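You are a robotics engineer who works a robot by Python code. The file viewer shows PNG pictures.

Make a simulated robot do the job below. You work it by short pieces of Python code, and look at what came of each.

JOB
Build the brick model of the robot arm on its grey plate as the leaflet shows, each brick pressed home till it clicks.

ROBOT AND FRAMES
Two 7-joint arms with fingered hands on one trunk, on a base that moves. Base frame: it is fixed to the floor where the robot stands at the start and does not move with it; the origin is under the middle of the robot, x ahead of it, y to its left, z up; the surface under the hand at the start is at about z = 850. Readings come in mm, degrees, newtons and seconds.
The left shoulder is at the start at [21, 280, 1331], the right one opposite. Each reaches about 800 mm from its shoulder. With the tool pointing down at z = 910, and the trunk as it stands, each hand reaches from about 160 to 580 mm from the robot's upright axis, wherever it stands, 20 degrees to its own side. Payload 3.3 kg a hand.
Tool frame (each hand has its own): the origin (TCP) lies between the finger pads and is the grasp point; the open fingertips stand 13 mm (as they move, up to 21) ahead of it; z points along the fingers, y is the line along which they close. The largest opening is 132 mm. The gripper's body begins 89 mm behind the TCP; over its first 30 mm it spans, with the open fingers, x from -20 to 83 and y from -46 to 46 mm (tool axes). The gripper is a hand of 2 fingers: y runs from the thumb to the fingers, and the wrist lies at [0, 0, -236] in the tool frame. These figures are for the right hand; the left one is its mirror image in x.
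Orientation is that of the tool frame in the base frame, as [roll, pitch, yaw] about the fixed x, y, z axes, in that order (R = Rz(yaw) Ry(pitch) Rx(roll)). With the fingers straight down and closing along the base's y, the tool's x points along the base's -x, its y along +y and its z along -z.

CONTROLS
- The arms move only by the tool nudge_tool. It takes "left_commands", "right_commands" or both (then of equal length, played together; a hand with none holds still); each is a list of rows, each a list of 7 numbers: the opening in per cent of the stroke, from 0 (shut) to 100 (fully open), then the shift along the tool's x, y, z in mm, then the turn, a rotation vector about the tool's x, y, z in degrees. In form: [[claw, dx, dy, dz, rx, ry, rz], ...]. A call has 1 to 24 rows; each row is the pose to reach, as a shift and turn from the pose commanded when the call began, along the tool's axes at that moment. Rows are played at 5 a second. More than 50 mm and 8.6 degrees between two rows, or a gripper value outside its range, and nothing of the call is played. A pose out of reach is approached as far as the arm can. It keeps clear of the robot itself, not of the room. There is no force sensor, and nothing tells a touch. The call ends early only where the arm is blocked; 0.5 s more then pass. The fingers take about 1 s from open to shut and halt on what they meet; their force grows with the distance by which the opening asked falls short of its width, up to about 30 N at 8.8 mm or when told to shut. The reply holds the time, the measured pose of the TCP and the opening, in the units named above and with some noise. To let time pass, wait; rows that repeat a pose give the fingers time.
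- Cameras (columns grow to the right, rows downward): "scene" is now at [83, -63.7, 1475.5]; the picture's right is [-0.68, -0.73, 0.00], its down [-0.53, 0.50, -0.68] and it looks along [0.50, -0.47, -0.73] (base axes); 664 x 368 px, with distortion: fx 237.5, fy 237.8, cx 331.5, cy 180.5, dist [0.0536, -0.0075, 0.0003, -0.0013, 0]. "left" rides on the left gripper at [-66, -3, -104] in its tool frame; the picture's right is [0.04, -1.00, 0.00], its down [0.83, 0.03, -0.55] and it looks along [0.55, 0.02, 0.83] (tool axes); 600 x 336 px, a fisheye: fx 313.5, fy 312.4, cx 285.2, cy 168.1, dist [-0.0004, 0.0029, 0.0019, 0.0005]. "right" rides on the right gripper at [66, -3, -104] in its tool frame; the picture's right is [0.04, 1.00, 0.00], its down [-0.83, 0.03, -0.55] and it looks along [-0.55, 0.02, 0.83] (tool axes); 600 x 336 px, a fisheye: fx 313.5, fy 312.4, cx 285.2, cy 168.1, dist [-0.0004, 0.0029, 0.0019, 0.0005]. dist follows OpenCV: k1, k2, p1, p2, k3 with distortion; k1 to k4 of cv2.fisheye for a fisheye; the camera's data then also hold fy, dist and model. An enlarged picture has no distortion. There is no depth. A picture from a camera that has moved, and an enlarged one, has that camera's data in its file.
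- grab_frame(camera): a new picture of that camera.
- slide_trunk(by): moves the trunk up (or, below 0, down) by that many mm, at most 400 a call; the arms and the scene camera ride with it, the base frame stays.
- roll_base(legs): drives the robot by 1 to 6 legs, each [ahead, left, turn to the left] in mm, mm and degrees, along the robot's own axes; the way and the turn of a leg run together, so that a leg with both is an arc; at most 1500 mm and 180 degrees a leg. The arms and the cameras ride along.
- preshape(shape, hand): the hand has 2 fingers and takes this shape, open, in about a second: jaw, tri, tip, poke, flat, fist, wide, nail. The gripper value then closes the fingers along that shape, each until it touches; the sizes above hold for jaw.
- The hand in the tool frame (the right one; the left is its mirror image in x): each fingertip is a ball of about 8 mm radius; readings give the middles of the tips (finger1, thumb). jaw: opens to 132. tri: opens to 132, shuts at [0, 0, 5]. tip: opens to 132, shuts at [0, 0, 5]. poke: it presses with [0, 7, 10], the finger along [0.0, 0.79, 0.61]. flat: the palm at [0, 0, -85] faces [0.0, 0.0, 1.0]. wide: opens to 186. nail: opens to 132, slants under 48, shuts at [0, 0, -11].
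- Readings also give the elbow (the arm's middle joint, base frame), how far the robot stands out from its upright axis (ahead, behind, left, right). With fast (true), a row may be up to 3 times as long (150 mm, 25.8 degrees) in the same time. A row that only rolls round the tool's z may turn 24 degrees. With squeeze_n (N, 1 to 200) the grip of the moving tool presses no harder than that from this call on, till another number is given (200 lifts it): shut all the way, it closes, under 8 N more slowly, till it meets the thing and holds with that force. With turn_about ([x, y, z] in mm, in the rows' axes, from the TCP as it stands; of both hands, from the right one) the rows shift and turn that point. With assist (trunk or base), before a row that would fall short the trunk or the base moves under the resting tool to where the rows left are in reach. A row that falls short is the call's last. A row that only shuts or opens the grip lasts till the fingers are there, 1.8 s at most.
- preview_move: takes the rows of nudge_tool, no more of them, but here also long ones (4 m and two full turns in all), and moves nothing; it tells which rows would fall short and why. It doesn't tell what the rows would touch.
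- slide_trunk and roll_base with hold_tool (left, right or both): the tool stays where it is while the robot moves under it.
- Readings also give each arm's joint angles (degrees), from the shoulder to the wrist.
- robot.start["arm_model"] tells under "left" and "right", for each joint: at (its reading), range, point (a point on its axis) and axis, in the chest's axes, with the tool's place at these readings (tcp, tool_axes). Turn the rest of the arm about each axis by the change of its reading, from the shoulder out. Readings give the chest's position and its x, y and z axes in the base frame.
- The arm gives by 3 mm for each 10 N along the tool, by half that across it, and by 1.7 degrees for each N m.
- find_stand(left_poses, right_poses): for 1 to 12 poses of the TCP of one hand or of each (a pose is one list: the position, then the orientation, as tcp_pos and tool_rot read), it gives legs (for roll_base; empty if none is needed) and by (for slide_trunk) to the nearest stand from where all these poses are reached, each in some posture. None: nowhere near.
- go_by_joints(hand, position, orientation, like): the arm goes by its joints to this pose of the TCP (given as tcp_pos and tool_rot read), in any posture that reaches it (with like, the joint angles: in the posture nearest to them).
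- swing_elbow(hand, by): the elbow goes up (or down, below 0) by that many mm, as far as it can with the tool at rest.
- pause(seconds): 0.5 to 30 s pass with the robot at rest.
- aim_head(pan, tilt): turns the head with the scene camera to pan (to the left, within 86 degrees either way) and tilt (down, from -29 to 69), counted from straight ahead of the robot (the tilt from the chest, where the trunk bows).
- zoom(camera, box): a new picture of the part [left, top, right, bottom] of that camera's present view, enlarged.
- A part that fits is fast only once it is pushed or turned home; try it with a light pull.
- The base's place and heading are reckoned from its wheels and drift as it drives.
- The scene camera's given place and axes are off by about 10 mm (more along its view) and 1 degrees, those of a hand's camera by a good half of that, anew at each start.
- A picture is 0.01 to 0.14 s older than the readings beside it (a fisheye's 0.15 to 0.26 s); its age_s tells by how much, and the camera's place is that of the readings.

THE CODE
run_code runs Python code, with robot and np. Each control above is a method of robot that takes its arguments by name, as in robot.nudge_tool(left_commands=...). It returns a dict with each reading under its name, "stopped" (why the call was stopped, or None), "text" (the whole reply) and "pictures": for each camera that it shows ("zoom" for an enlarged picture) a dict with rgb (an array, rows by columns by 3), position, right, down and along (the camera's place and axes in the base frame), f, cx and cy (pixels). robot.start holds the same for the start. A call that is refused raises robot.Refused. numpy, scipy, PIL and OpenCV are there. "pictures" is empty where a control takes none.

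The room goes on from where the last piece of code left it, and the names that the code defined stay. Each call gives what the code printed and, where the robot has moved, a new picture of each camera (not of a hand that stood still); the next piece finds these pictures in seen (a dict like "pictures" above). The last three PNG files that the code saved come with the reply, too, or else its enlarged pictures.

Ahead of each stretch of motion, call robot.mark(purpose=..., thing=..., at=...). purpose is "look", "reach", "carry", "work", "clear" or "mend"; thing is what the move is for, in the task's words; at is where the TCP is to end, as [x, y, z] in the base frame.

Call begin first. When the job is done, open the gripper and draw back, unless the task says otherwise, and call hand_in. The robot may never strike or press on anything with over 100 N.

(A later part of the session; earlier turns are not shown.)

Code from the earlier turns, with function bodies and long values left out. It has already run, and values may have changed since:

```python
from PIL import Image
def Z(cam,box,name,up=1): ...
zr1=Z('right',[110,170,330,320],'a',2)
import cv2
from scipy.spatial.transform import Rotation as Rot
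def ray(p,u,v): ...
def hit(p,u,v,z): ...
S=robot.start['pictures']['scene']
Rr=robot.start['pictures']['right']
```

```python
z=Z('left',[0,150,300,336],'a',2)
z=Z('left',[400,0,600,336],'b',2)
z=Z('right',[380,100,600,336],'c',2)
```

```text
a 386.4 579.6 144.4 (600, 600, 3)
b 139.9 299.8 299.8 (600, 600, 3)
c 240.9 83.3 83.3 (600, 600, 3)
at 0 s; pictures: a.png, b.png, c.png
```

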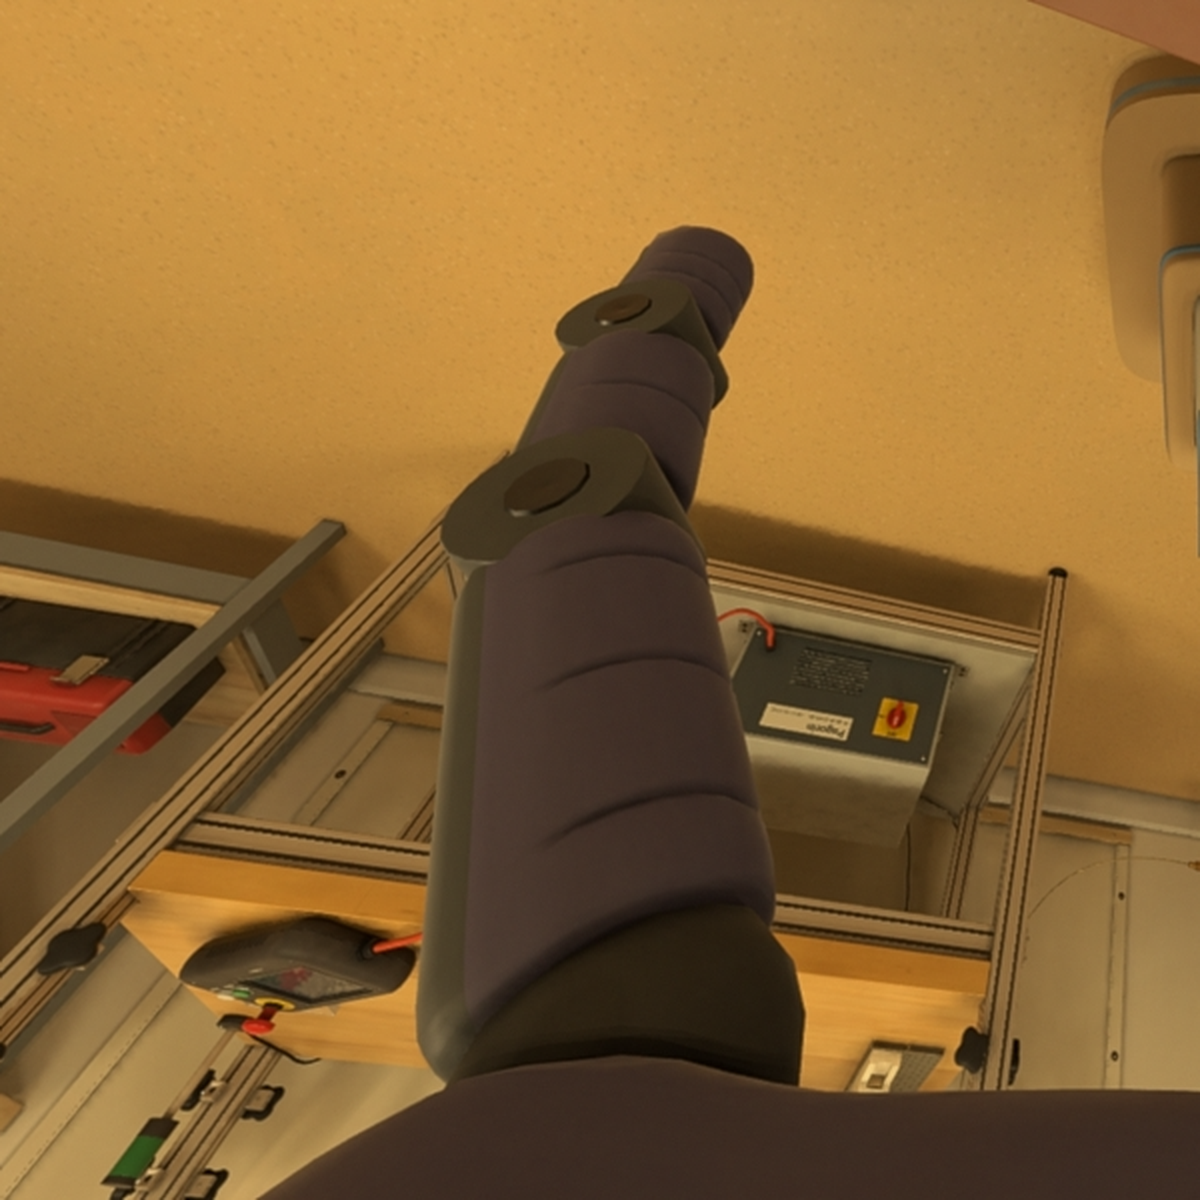

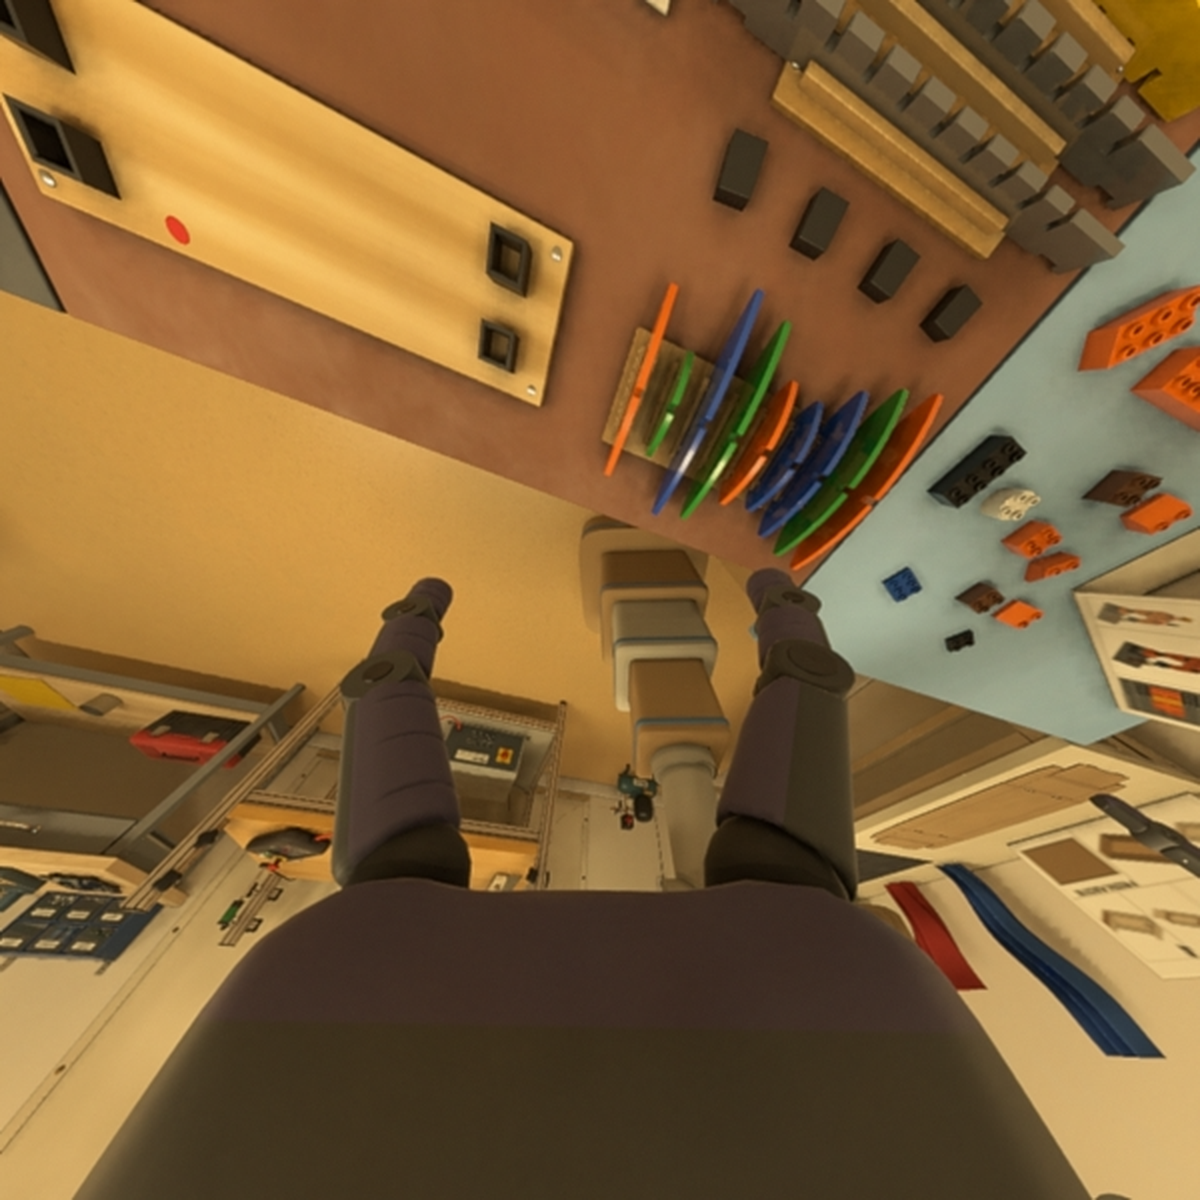

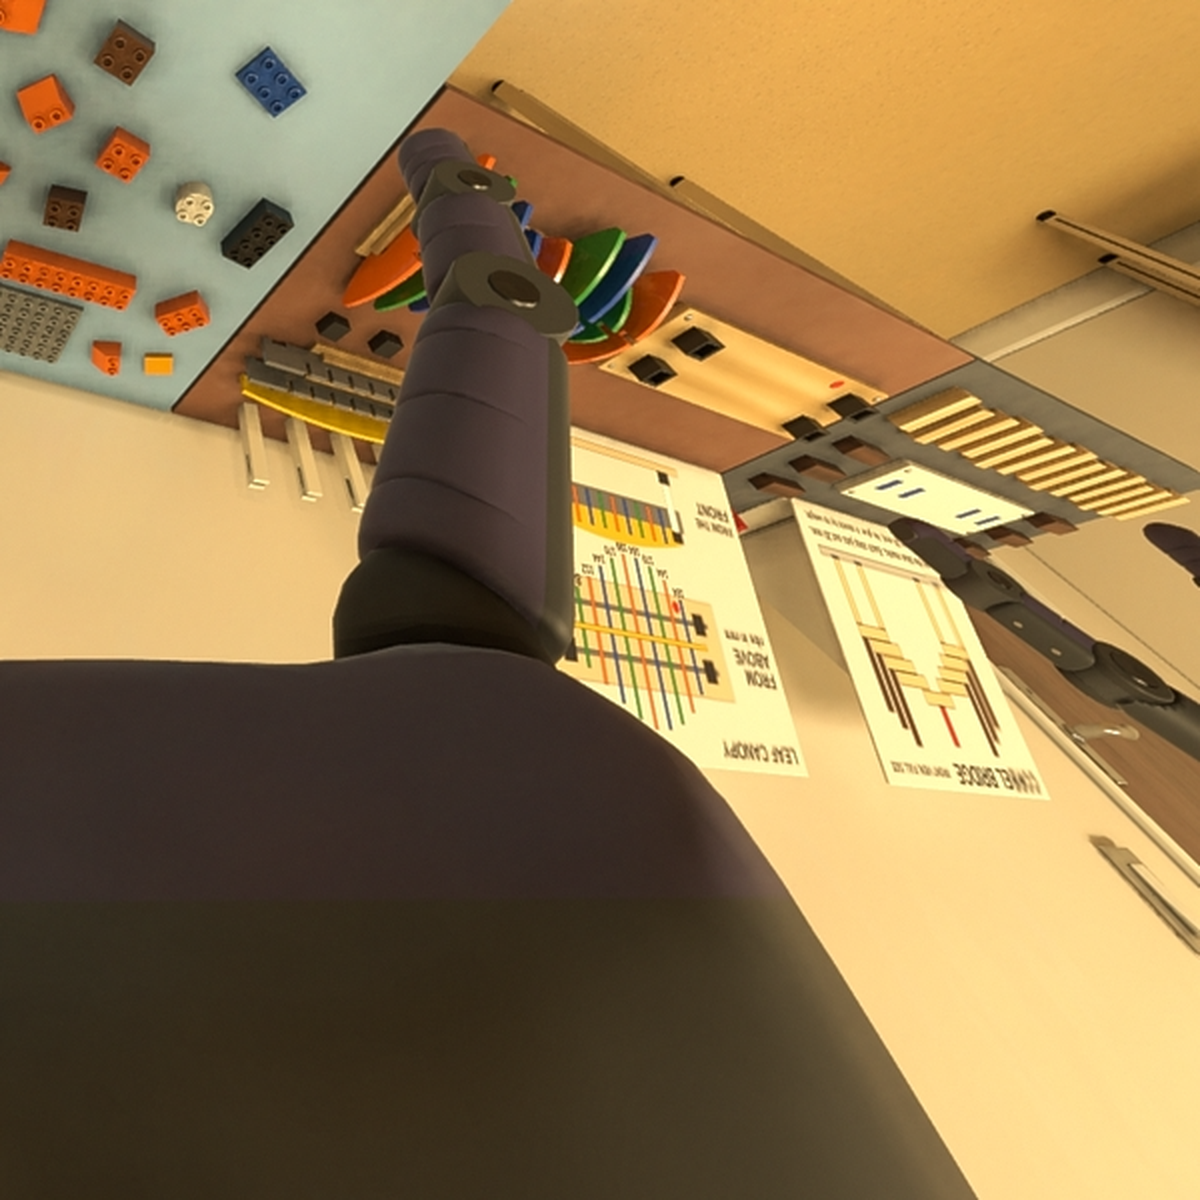

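```python
z=Z('right',[0,0,600,336],'a',2)
z=Z('left',[500,100,600,260],'b',2)
z=Z('scene',[320,115,400,185],'c',2)
```

```text
a 139.9 299.8 299.8 (600, 600, 3)
b 726.7 -590.9 251.8 (600, 600, 3)
c 1263.0 180.8 346.2 (370, 664, 3)
at 0 s; pictures: a.png, b.png, c.png
```

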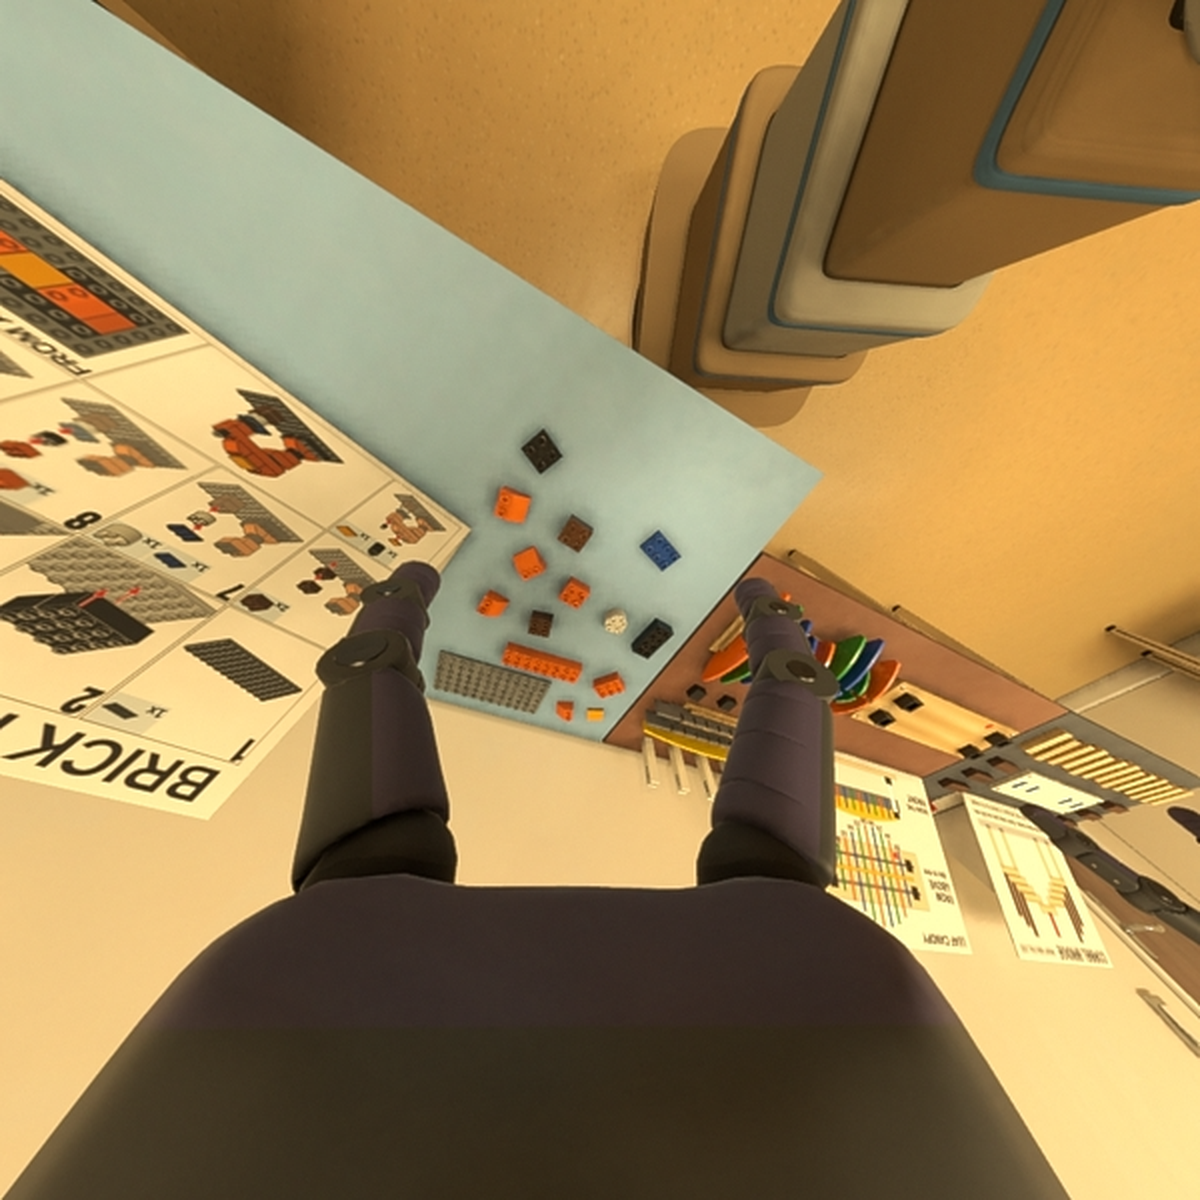

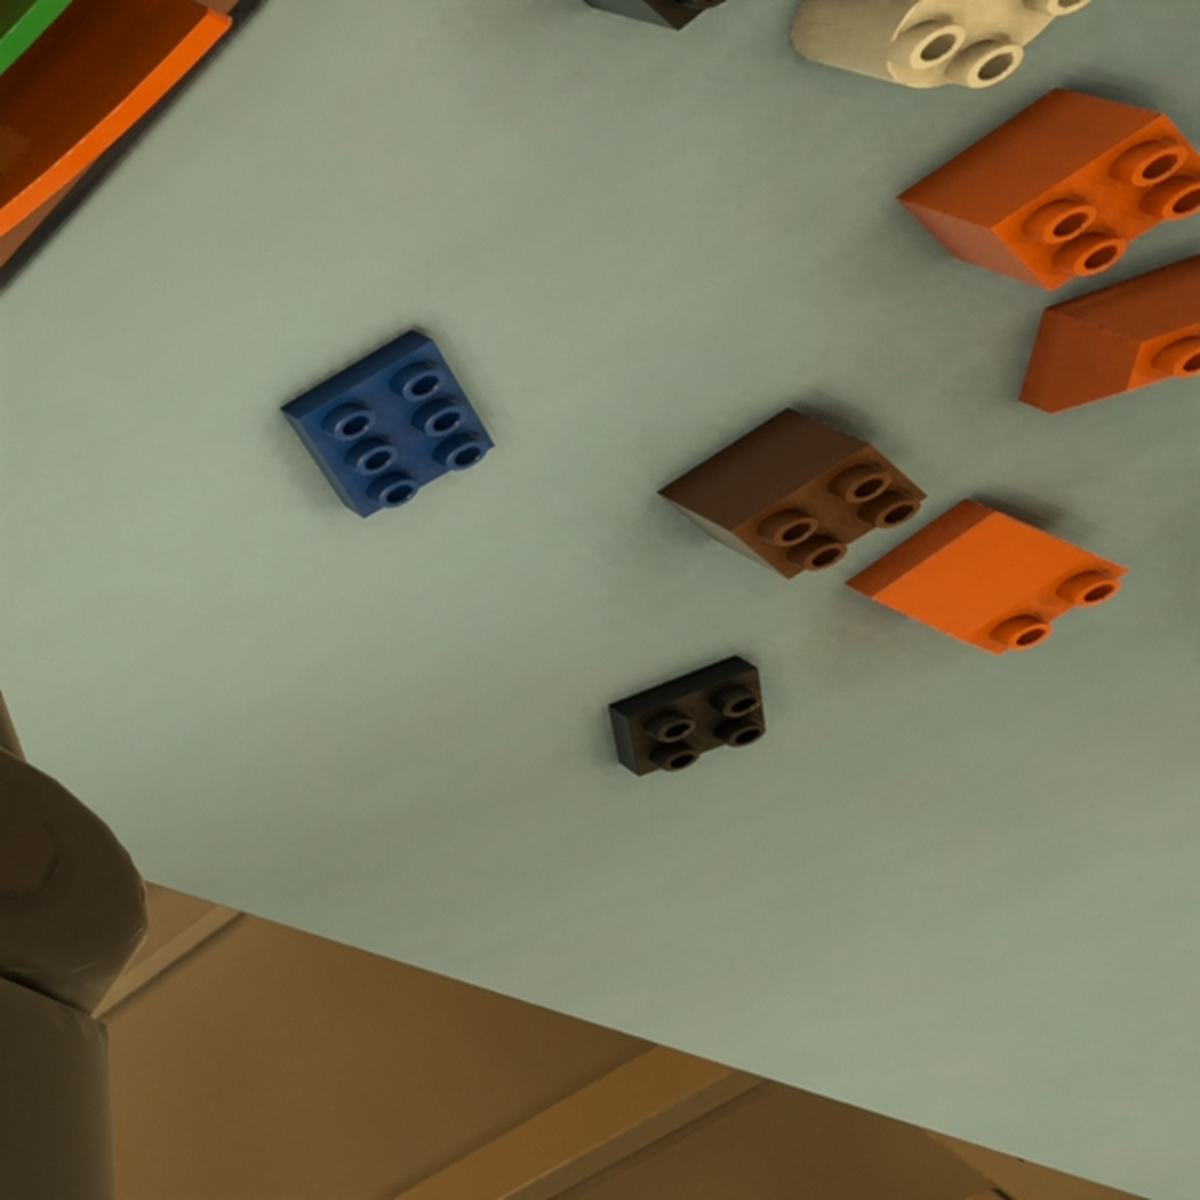

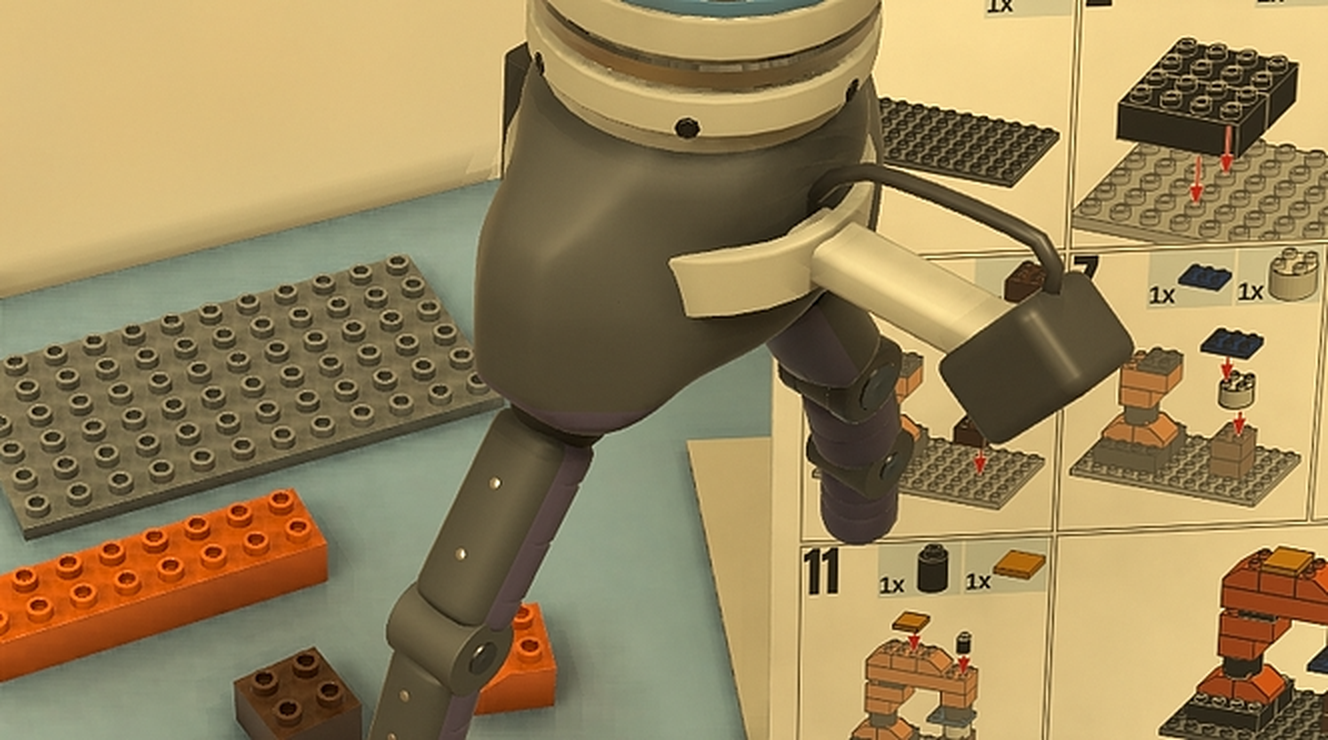

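```python
Wr=robot.zoom(camera='right',box=[0,0,600,336])['pictures']['zoom']
Wl=robot.zoom(camera='left',box=[0,0,600,336])['pictures']['zoom']
Image.fromarray(Wl['rgb']).resize((1200,1200),Image.LANCZOS).save('a.png')
def tri(rays):
    A=np.zeros((3,3));b=np.zeros(3)
    for o,d in rays:
        M=np.eye(3)-np.outer(d,d);A+=M;b+=M@o
    x=np.linalg.solve(A,b)
    return x,[round(float(np.linalg.norm(np.cross(x-o,d))),1) for o,d in rays]
BL=hit(Rr,151,95,850); BR=hit(S,493,187,850)
e=(BR-BL)/np.linalg.norm(BR-BL); print(BL,BR,np.linalg.norm(BR-BL))
o,d=ray(Wr,105,410); t=-((o-BL)@e)/(d@e); print('TL',o+t*d)
o,d=ray(S,510,94); t=-((o-BR)@e)/(d@e); print('TR',o+t*d)
zz=robot.zoom(camera='scene',box=[320,115,400,185])['pictures']['zoom']
print('foot back-left',hit(zz,344,220,852))
for n,(u,v) in dict(a=(173,424),b=(732,583)).items(): print(n,hit(zr1,u/2,v/2,850))
for n,(u,v) in dict(a=(168,436),b=(730,596),c=(652,748),d=(132,612)).items(): print(n,hit(zr1,u/2,v/2,856.4))
print('table edge',hit(Wr,22,0,850),hit(Wr,411,236,850))
for z in (850,900,1000):
  print(z,robot.find_stand(right_poses=[[660,-530,z+20,180,0,158]]))
```

```text
[ 375.50691365 -516.00787441  850.        ] [ 106.52686561 -850.54760878  850.        ] 429.26343906465337
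TL [ 472.2587351  -593.79926032 1124.96579429]
TR [ 223.50594444 -944.6023204  1109.88565261]
foot back-left [ 518.77409407 -639.08370643  852.        ]
a [ 588.73100335 -608.9875126   850.        ]
b [ 659.85539696 -428.24724886  850.        ]
a [ 587.9002624  -607.39204102  856.4       ]
b [ 659.19621488 -428.00386186  856.4       ]
c [ 750.04384502 -463.62248482  856.4       ]
d [ 676.51502506 -644.30134882  856.4       ]
table edge [  50.66320609 -704.21563398  850.        ] [ 292.96020567 -100.74455195  850.        ]
850 {'stopped': None, 'text': 'legs: [[75.0, -375.0, 0.0], [0.0, 0.0, 30.0]]\nby: -200.0', 'legs': [[75.0, -375.0, 0.0], [0.0, 0.0, 30.0]], 'by': -200.0, 'pictures': {}}
900 {'stopped': None, 'text': 'legs: [[75.0, -375.0, 0.0], [0.0, 0.0, 30.0]]\nby: -200.0', 'legs': [[75.0, -375.0, 0.0], [0.0, 0.0, 30.0]], 'by': -200.0, 'pictures': {}}
1000 {'stopped': None, 'text': 'legs: [[0.0, -225.0, 0.0], [0.0, 0.0, 60.0]]\nby: 0.0', 'legs': [[0.0, -225.0, 0.0], [0.0, 0.0, 60.0]], 'by': 0.0, 'pictures': {}}
at 0 s; pictures: scene, a.png
```

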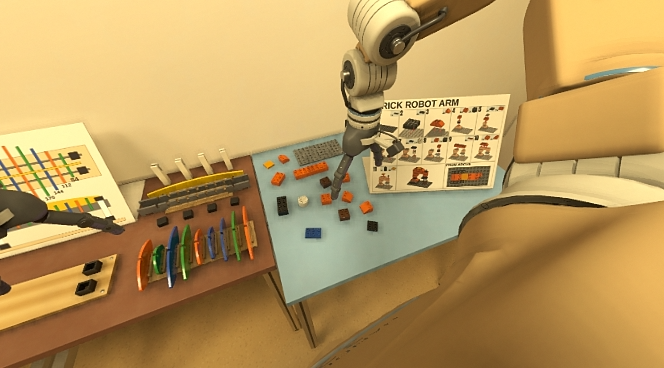

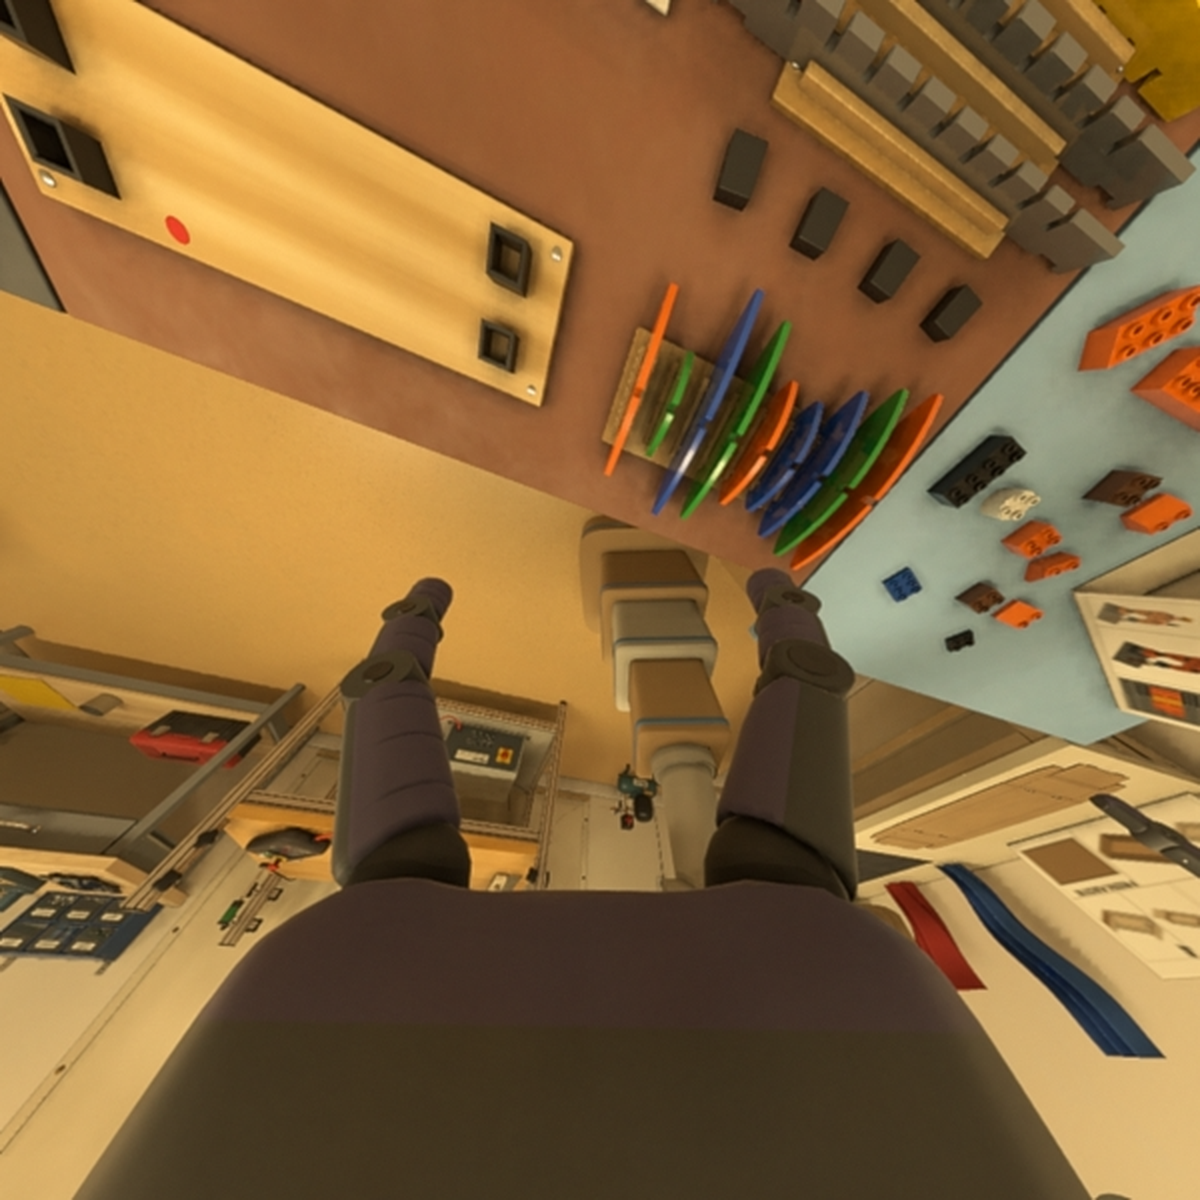

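```python
def sym(p,a,b):
    o,d1=ray(p,a[0]/2,a[1]/2); _,d2=ray(p,b[0]/2,b[1]/2)
    # same x, y symmetric
    A=np.array([[d1[0],-d2[0]],[d1[1],d2[1]]]); t=np.linalg.solve(A,[0,-2*o[1]])
    return (o+t[0]*d1).round(),(o+t[1]*d2).round()
print(sym(Wl,(638,722),(728,722)))
print(sym(Wl,(630,660),(703,660)))
print(sym(Wl,(617,641),(716,641)))
print(sym(Wl,(612,602),(695,602)))
print(sym(Wl,(607,592),(707,592)))
print(sym(Wl,(602,552),(683,552)))
print(tri([ray(Wl,728/2,722/2),ray(Wr,980/2,180/2)]))
print(tri([ray(Wl,703/2,660/2),ray(Wr,828/2,272/2)]))
print(tri([ray(Wl,716/2,641/2),ray(Wr,773/2,322/2)]))
print(tri([ray(Wl,707/2,592/2),ray(Wr,697/2,372/2)]))
z=Z('left',[280,60,420,336],'a',2)
z=Z('left',[480,180,600,336],'b',2)
```

```text
(array([ 85.,  89., 862.]), array([ 85., -89., 867.]))
(array([ 87.,  90., 693.]), array([ 87., -90., 700.]))
(array([129., 121., 669.]), array([ 129., -121.,  680.]))
(array([113., 127., 470.]), array([ 113., -127.,  486.]))
(array([172., 141., 504.]), array([ 172., -141.,  523.]))
(array([151., 155., 174.]), array([ 151., -155.,  204.]))
(array([ 95.25862201, -88.11334154, 867.59746479]), [5.2, 5.2])
(array([ 94.60851005, -88.67423605, 704.7142227 ]), [2.9, 2.9])
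(array([ 131.99400515, -123.97895909,  676.90015506]), [4.8, 4.8])
(array([ 162.55596897, -160.16073856,  492.12196216]), [11.6, 11.6])
a 583.9 155.3 225.2 (600, 600, 3)
b 285.6 -12.7 -12.7 (600, 600, 3)
at 0 s; pictures: a.png, b.png
```

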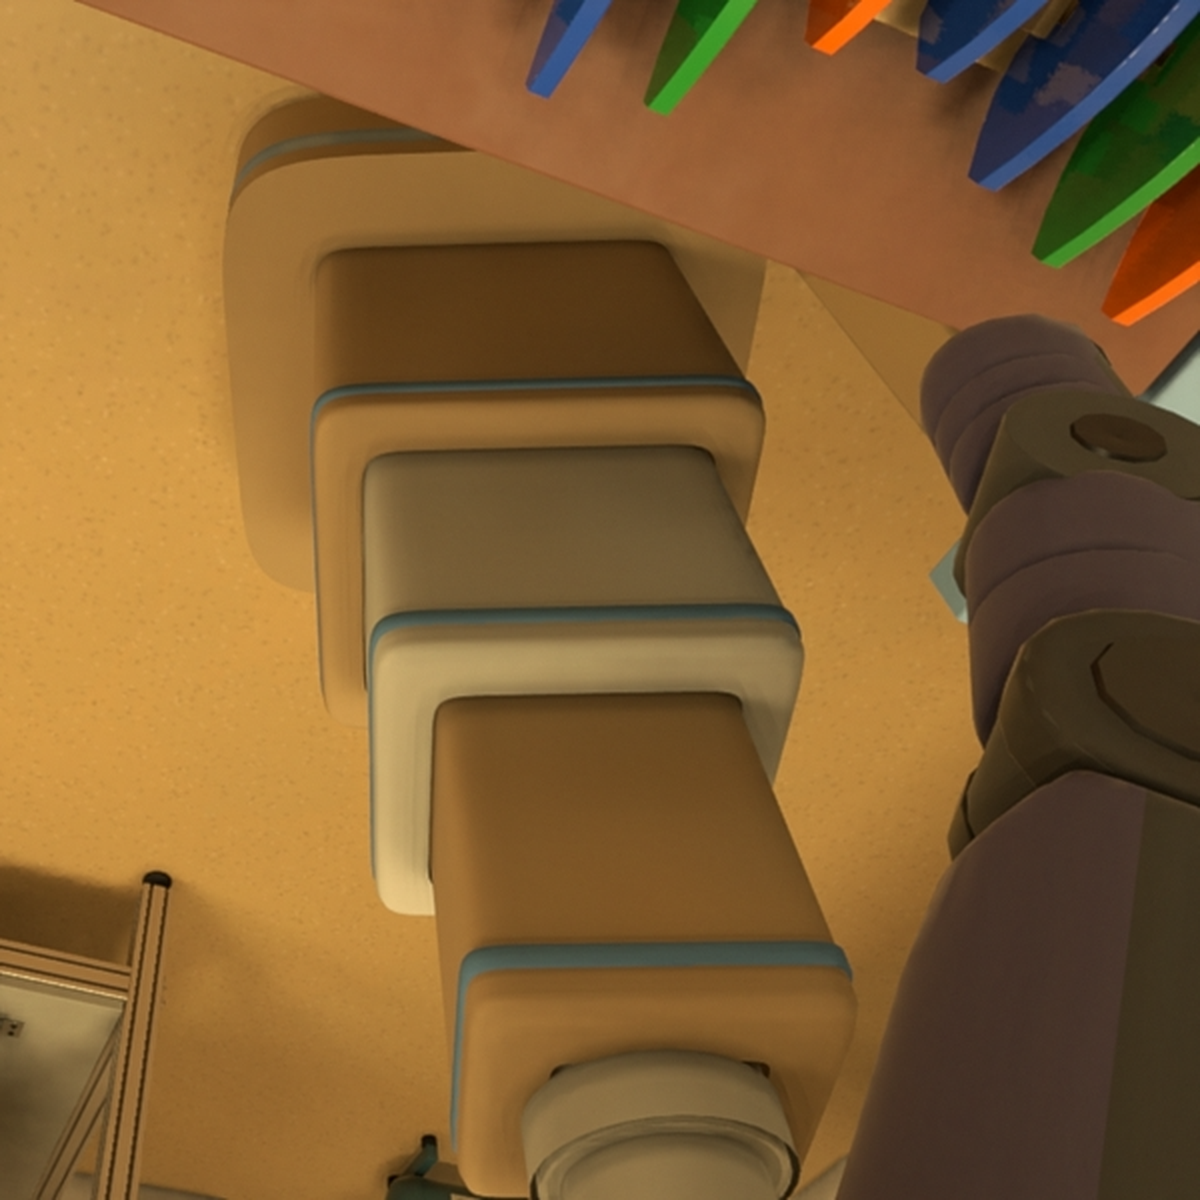

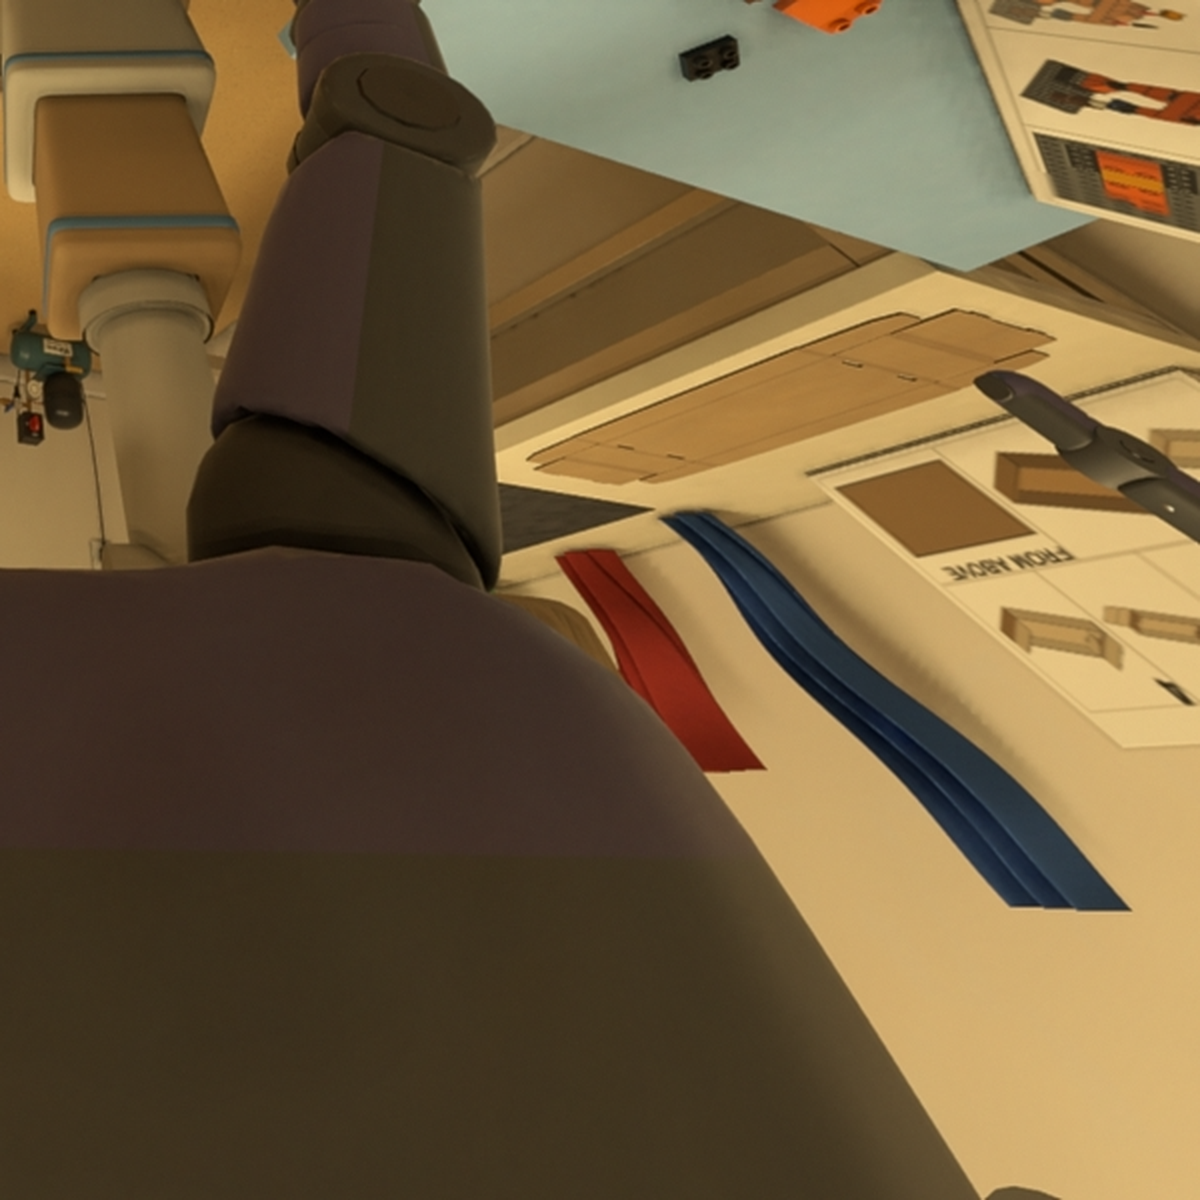

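```python
th=np.radians(-21.8); U=np.array([np.cos(th),np.sin(th),0]); V=np.array([-np.sin(th),np.cos(th),0])
def uv(p): return np.array([p@U,p@V,p[2]]).round(1)
def xyz(u,v,z): return u*U+v*V+np.array([0,0,z])
zb=z
print('table FR',uv(hit(zb,965/2,270/2,850)))
for zz_ in (750,850,900): print('desk edge',zz_,uv(hit(zb,500/2,445/2,zz_)),uv(hit(zb,930/2,268/2,zz_)))
print('desk low',uv(hit(zb,500/2,160/2,0)),uv(hit(zb,530/2,135/2,0)))
zl=Z('scene',[240,260,400,368],'a',2)
print('left legs',uv(hit(S,312,346,0)),uv(hit(S,296,330,0)))
print(uv(hit(Wr,790/2,552/2,0)),uv(hit(Wr,896/2,608/2,0)))
print('base outline',[hit(Wr,u/2,v/2,190).round() for u,v in [(725,128),(680,140),(650,210),(638,320),(760,425),(810,400)]])
z2_=Z('right',[150,0,450,60],'b',2)
```

```text
table FR [ 285.8 -875.1  850. ]
desk edge 750 [ -511.  -1149.1   750. ] [  207.9 -1180.4   750. ]
desk edge 850 [-281.5 -809.8  850. ] [ 275.6 -834.1  850. ]
desk edge 900 [-166.7 -640.2  900. ] [ 309.5 -660.9  900. ]
desk low [ -356.3 -1726.2     0. ] [ -234.  -1717.3     0. ]
a 849.1 371.6 -279.9 (370, 664, 3)
left legs [349.7 -22.4   0. ] [445.7  35.4   0. ]
[487.7 778.6   0. ] [ 501.2 1521.9    0. ]
base outline [array([-247., -120.,  190.]), array([-230., -209.,  190.]), array([-138., -258.,  190.]), array([  41., -264.,  190.]), array([256., 134., 190.]), array([189., 258., 190.])]
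b 513.8 264.4 564.2 (600, 600, 3)
at 0 s; pictures: a.png, b.png
```

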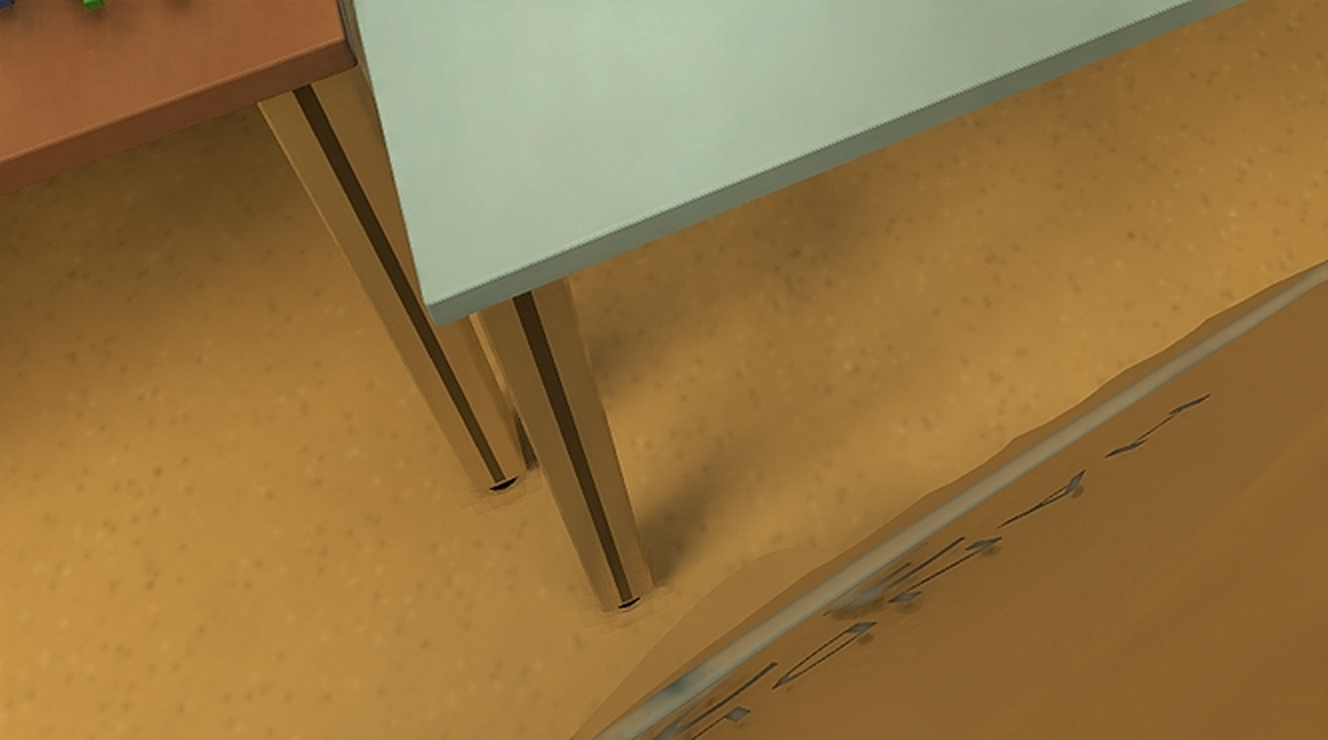

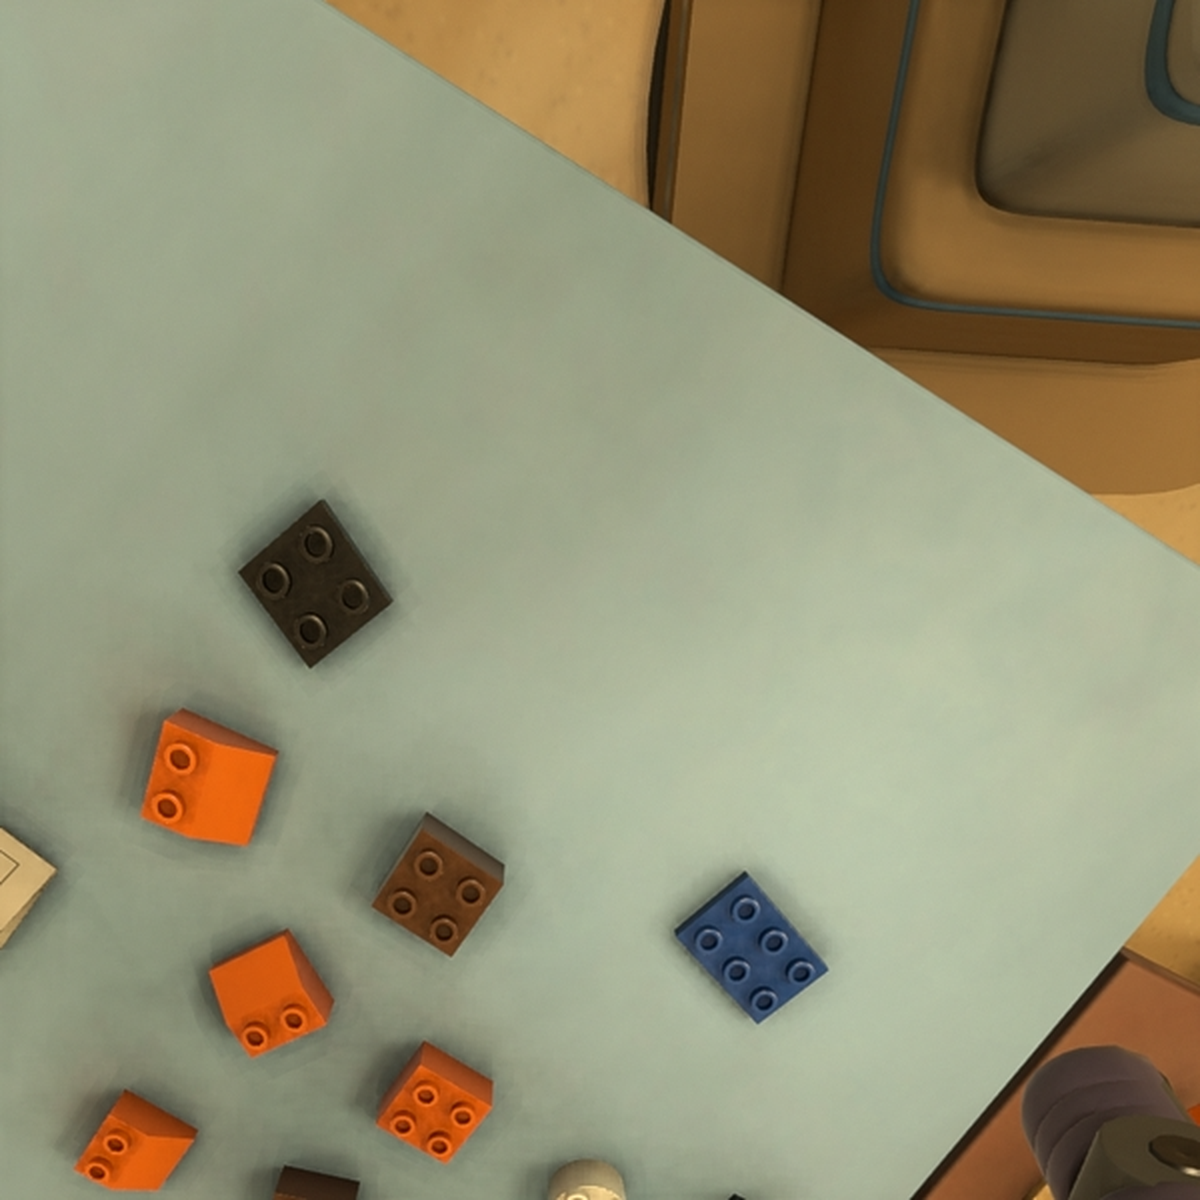

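```python
from scipy.optimize import least_squares
AM=robot.start['arm_model']
def fk(hand,q):
    m=AM[hand]; R=np.eye(3); t=np.zeros(3); pts=[]
    for i in range(7):
        p=np.array(m['point'][i]); a=np.array(m['axis'][i]); a=a/np.linalg.norm(a)
        pts.append(R@p+t)
        Ri=Rot.from_rotvec(a*np.radians(q[i]-m['at'][i])).as_matrix()
        t=t+R@(p-Ri@p); R=R@Ri
    return R@np.array(m['tcp'])+t, R@np.array(m['tool_axes']).T, pts
def Rdown(yaw): return Rot.from_euler('xyz',[180,0,yaw],degrees=True).as_matrix()
def ik(hand,p,R,q0,w=0.02):
    rg=np.array(AM[hand]['range'],float)
    q0=np.clip(q0,rg[:,0]+.5,rg[:,1]-.5)
    def f(q):
        pp,RR,_=fk(hand,q)
        return np.r_[pp-p,Rot.from_matrix(RR@R.T).as_rotvec()*200,w*(q-q0)]
    s=least_squares(f,q0,bounds=(rg[:,0],rg[:,1]))
    return s.x,np.linalg.norm(s.fun[:6])
px=dict(k24=(342,208,19),white=(302,192,19),o23=(295,262,19),tile=(280,290,6),s4=(248,286,19),o28=(222,238,19),br1=(220,196,19),s3=(169,173,19),o22=(256,161,19),s2=(208,129,19),br2=(258,96,19),s1=(192,69,19),kp=(226,18,6),blue=(351,114,6))
BR0={}
for n,(a,b,h) in px.items():
    BR0[n]=uv(hit(Rr,a,b,850+h)); print(n,BR0[n])
print('wall',uv(hit(zr1,50,332,850)),uv(hit(zr1,490,445,850)))
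q=np.array(AM['left']['at']); 
for e in (2,10,20,30,50,144):
    q[3]=e; _,_,pts=fk('left',q); print(e,np.linalg.norm(pts[5]-pts[1]))
```

```text
k24 [588.9 -50.5 869. ]
white [ 585.9 -114.   869. ]
o23 [721.2 -60.4 869. ]
tile [824.3 -42.4 856. ]
s4 [ 819.7 -106.8  869. ]
o28 [ 716.4 -185.3  869. ]
br1 [ 637.7 -211.8  869. ]
s3 [ 630.2 -287.2  869. ]
o22 [ 565.3 -187.   869. ]
s2 [ 546.7 -255.8  869. ]
br2 [ 485.1 -216.3  869. ]
s1 [ 483.  -295.6  869. ]
kp [ 419.1 -281.5  856. ]
blue [ 465.2 -106.4  856. ]
wall [ 913.1 -356.9  850. ] [918.2  11.5 850. ]
2 560.3257757811768
10 562.2284754804717
20 560.7625287406488
30 555.0371137142631
50 531.0155159057458
144 227.87815310774394
at 0 s; pictures: none, as the robot has not moved
```

```python
def arc(pose,leg,n=40):
    x,y,h=pose; out=[]
    for i in range(n):
        h+=np.radians(leg[2])/n/2
        x+=(np.cos(h)*leg[0]-np.sin(h)*leg[1])/n; y+=(np.sin(h)*leg[0]+np.cos(h)*leg[1])/n
        h+=np.radians(leg[2])/n/2
        out.append((x,y,h))
    return out
def leg_to(pose,tgt):
    ph=tgt[2]-pose[2]; d=np.array(tgt[:2])-np.array(pose[:2]); c,s=np.cos(pose[2]),np.sin(pose[2])
    d=np.array([c*d[0]+s*d[1],-s*d[0]+c*d[1]])
    M=np.eye(2) if abs(ph)<1e-6 else np.array([[np.sin(ph),-(1-np.cos(ph))],[1-np.cos(ph),np.sin(ph)]])/ph
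    return [*np.linalg.solve(M,d).round(1),round(np.degrees(ph),1)]
def sd(pose,pt,hx,hy,r):
    d=np.array(pt[:2])-np.array(pose[:2]); c,s=np.cos(pose[2]),np.sin(pose[2])
    q=np.abs([c*d[0]+s*d[1],-s*d[0]+c*d[1]])-np.array([hx-r,hy-r])
    return np.linalg.norm(np.maximum(q,0))+min(max(q),0)-r
def PU(u,v,h): p=xyz(u,v,0); return (p[0],p[1],np.radians(h)+th)
p0=(0,0,0); p1=PU(-10,-290,5); p2=PU(160,-375,-30)
legs=[leg_to(p0,p1),leg_to(p1,p2)]; print(legs,p2)
path=arc(p0,legs[0]); path+=arc(path[-1],legs[1])
obs=[xyz(345,-45,0),xyz(345,-5,0),xyz(385,-45,0),xyz(345,-810,0)]
print('leg clearance',[round(min(sd(p,o,285,270,80) for o in obs)) for p in [p0]+path[::6]+[path[-1]]])
print('column to edge',min(sd(p2,xyz(309,v,0),97,92,15) for v in range(-800,0,5)))
print('canopy leaflet',uv(hit(S,126,221,850)))
def rel(pose,p):
    d=p[:2]-np.array(pose[:2]); c,s=np.cos(pose[2]),np.sin(pose[2]); return np.array([c*d[0]+s*d[1],-s*d[0]+c*d[1],p[2]])
look=rel(p2,xyz(690,-170,1120)); print(look)
def ab(pose,p):
    c,s=np.cos(pose[2]),np.sin(pose[2]); return np.array([pose[0]+c*p[0]-s*p[1],pose[1]+s*p[0]+c*p[1],p[2]])
print([uv(ab(p,look))[:2].round().tolist() for p in path[::8]])
print([uv(ab(p,np.array([315,-354,1090])))[:2].round().tolist() for p in path[::8]])
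q=np.array(AM['left']['at'])
for yaw in (180,200,220,240):
    qq,e=ik('left',look-np.array([6.4,-2.4,1330.6]),Rdown(yaw),q); print(yaw,qq.round(),round(e,1))
```

```text
[[np.float64(-77.2), np.float64(-280.8), np.float64(-16.8)], [np.float64(187.3), np.float64(-46.9), np.float64(-35.0)]] (np.float64(9.294793969608094), np.float64(-407.60103876838014), np.float64(-0.9040805525330626))
leg clearance [19, 22, 39, 54, 67, 76, 84, 89, 72, 44, 39, 59, 81, 97, 107, 108]
column to edge 24.49184002491363
canopy leaflet [713.1 394.9 850. ]
[ 356.49346401  442.53520778 1120.        ]
[[171.0, 535.0], [207.0, 466.0], [239.0, 395.0], [267.0, 322.0], [290.0, 248.0], [318.0, 176.0], [411.0, 124.0], [496.0, 62.0], [572.0, -11.0], [640.0, -92.0]]
[[423.0, -222.0], [414.0, -304.0], [400.0, -386.0], [382.0, -467.0], [359.0, -547.0], [334.0, -621.0], [329.0, -669.0], [318.0, -716.0], [301.0, -761.0], [279.0, -804.0]]
180 [  83.   32.   26.    2.  -74. -115.  132.] 111.1
200 [  83.   32.   26.    2.  -74. -115.  152.] 111.1
220 [  83.   32.   26.    2.  -74. -115.  172.] 111.1
240 [  84.   19.  -21.    2.   74. -115.   56.] 111.2
at 0 s; pictures: none, as the robot has not moved
```

```python
rng=np.random.default_rng(0)
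def margin(hand,q):
    rg=np.array(AM[hand]['range'],float); return np.min(np.minimum(q-rg[:,0],rg[:,1]-q))
def ik_best(hand,p,R,n=8):
    rg=np.array(AM[hand]['range'],float); mid=rg.mean(1); half=(rg[:,1]-rg[:,0])/2; out=[]
    for i in range(n):
        q0=mid+half*rng.uniform(-.7,.7,7)
        def f(q):
            pp,RR,_=fk(hand,q)
            return np.r_[pp-p,Rot.from_matrix(RR@R.T).as_rotvec()*200,1.0*((q-mid)/half)**4]
        s=least_squares(f,q0,bounds=(rg[:,0],rg[:,1]),max_nfev=60)
        e=np.linalg.norm(s.fun[:6])
        if e<1.5 and not any(np.abs(s.x-o).max()<15 for o in out): out.append(s.x)
    return out
import time
for dz in (0,-100):
  for n,pt in dict(look=(690,-170,1100),plate=(812,-298,870),top=(812,-250,1050),tile=(824,-42,858),blue=(465,-106,858),kp=(419,-281,858),k24=(589,-50,862)).items():
    p=rel(p2,xyz(*pt))-np.array([6.4,-2.4,1330.6+dz])
    t0=time.time()
    sols=ik_best('left',p,Rdown(120),5)
    print(dz,n,p.round(),[(s.round().astype(int).tolist(),int(margin('left',s)),int(fk('left',s)[2][3][2])) for s in sols])
```

```text
0 look [ 350.  445. -231.] [([132, 57, -135, 102, -78, 19, 158], 6, 102), ([122, -9, 117, 105, 61, 25, -155], 14, 143), ([-39, 130, 27, 104, -64, 24, 162], 9, 137)]
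0 plate [ 520.  395. -461.] [([60, 11, 6, 12, 0, -73, 17], 10, -117)]
0 top [ 496.  437. -281.] [([102, 24, -136, 36, -73, 39, 134], 11, 37)]
0 tile [ 402.  623. -473.] []
0 blue [ 123.  388. -473.] [([-33, 6, 10, 131, 47, -104, -22], 11, -257), ([83, 9, 147, 131, 46, -39, 172], 0, -55), ([18, 78, -68, 131, -55, -40, 157], 12, -76)]
0 kp [ 171.  213. -473.] [([-21, 14, -27, 129, 8, -104, 52], 10, -275)]
0 k24 [ 203.  498. -469.] [([27, 83, -65, 107, -55, -16, 137], 28, -48), ([-5, 3, 41, 109, 17, -109, -26], 6, -289), ([0, -1, 50, 110, -2, -109, -18], 6, -291)]
-100 look [ 350.  445. -131.] [([-26, 138, 23, 98, -70, 40, 156], 8, 192), ([136, -8, 116, 100, 64, 42, -151], 14, 204)]
-100 plate [ 520.  395. -361.] [([66, 18, 4, 20, -58, -86, 69], 18, -84), ([89, 13, -147, 24, -57, 50, 147], 0, -29), ([55, 12, 15, 42, -35, -100, 46], 14, -137)]
-100 top [ 496.  437. -181.] []
-100 tile [ 402.  623. -373.] [([57, 44, 19, 20, -56, -84, 39], 18, -89), ([59, 31, 18, 26, 54, -89, -59], 23, -103)]
-100 blue [ 123.  388. -373.] []
-100 kp [ 171.  213. -373.] []
-100 k24 [ 203.  498. -369.] [([-45, 84, 32, 120, -81, -10, 145], 3, -26), ([-7, 100, -21, 121, -60, -5, 149], 22, 38)]
at 0 s; pictures: none, as the robot has not moved
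```

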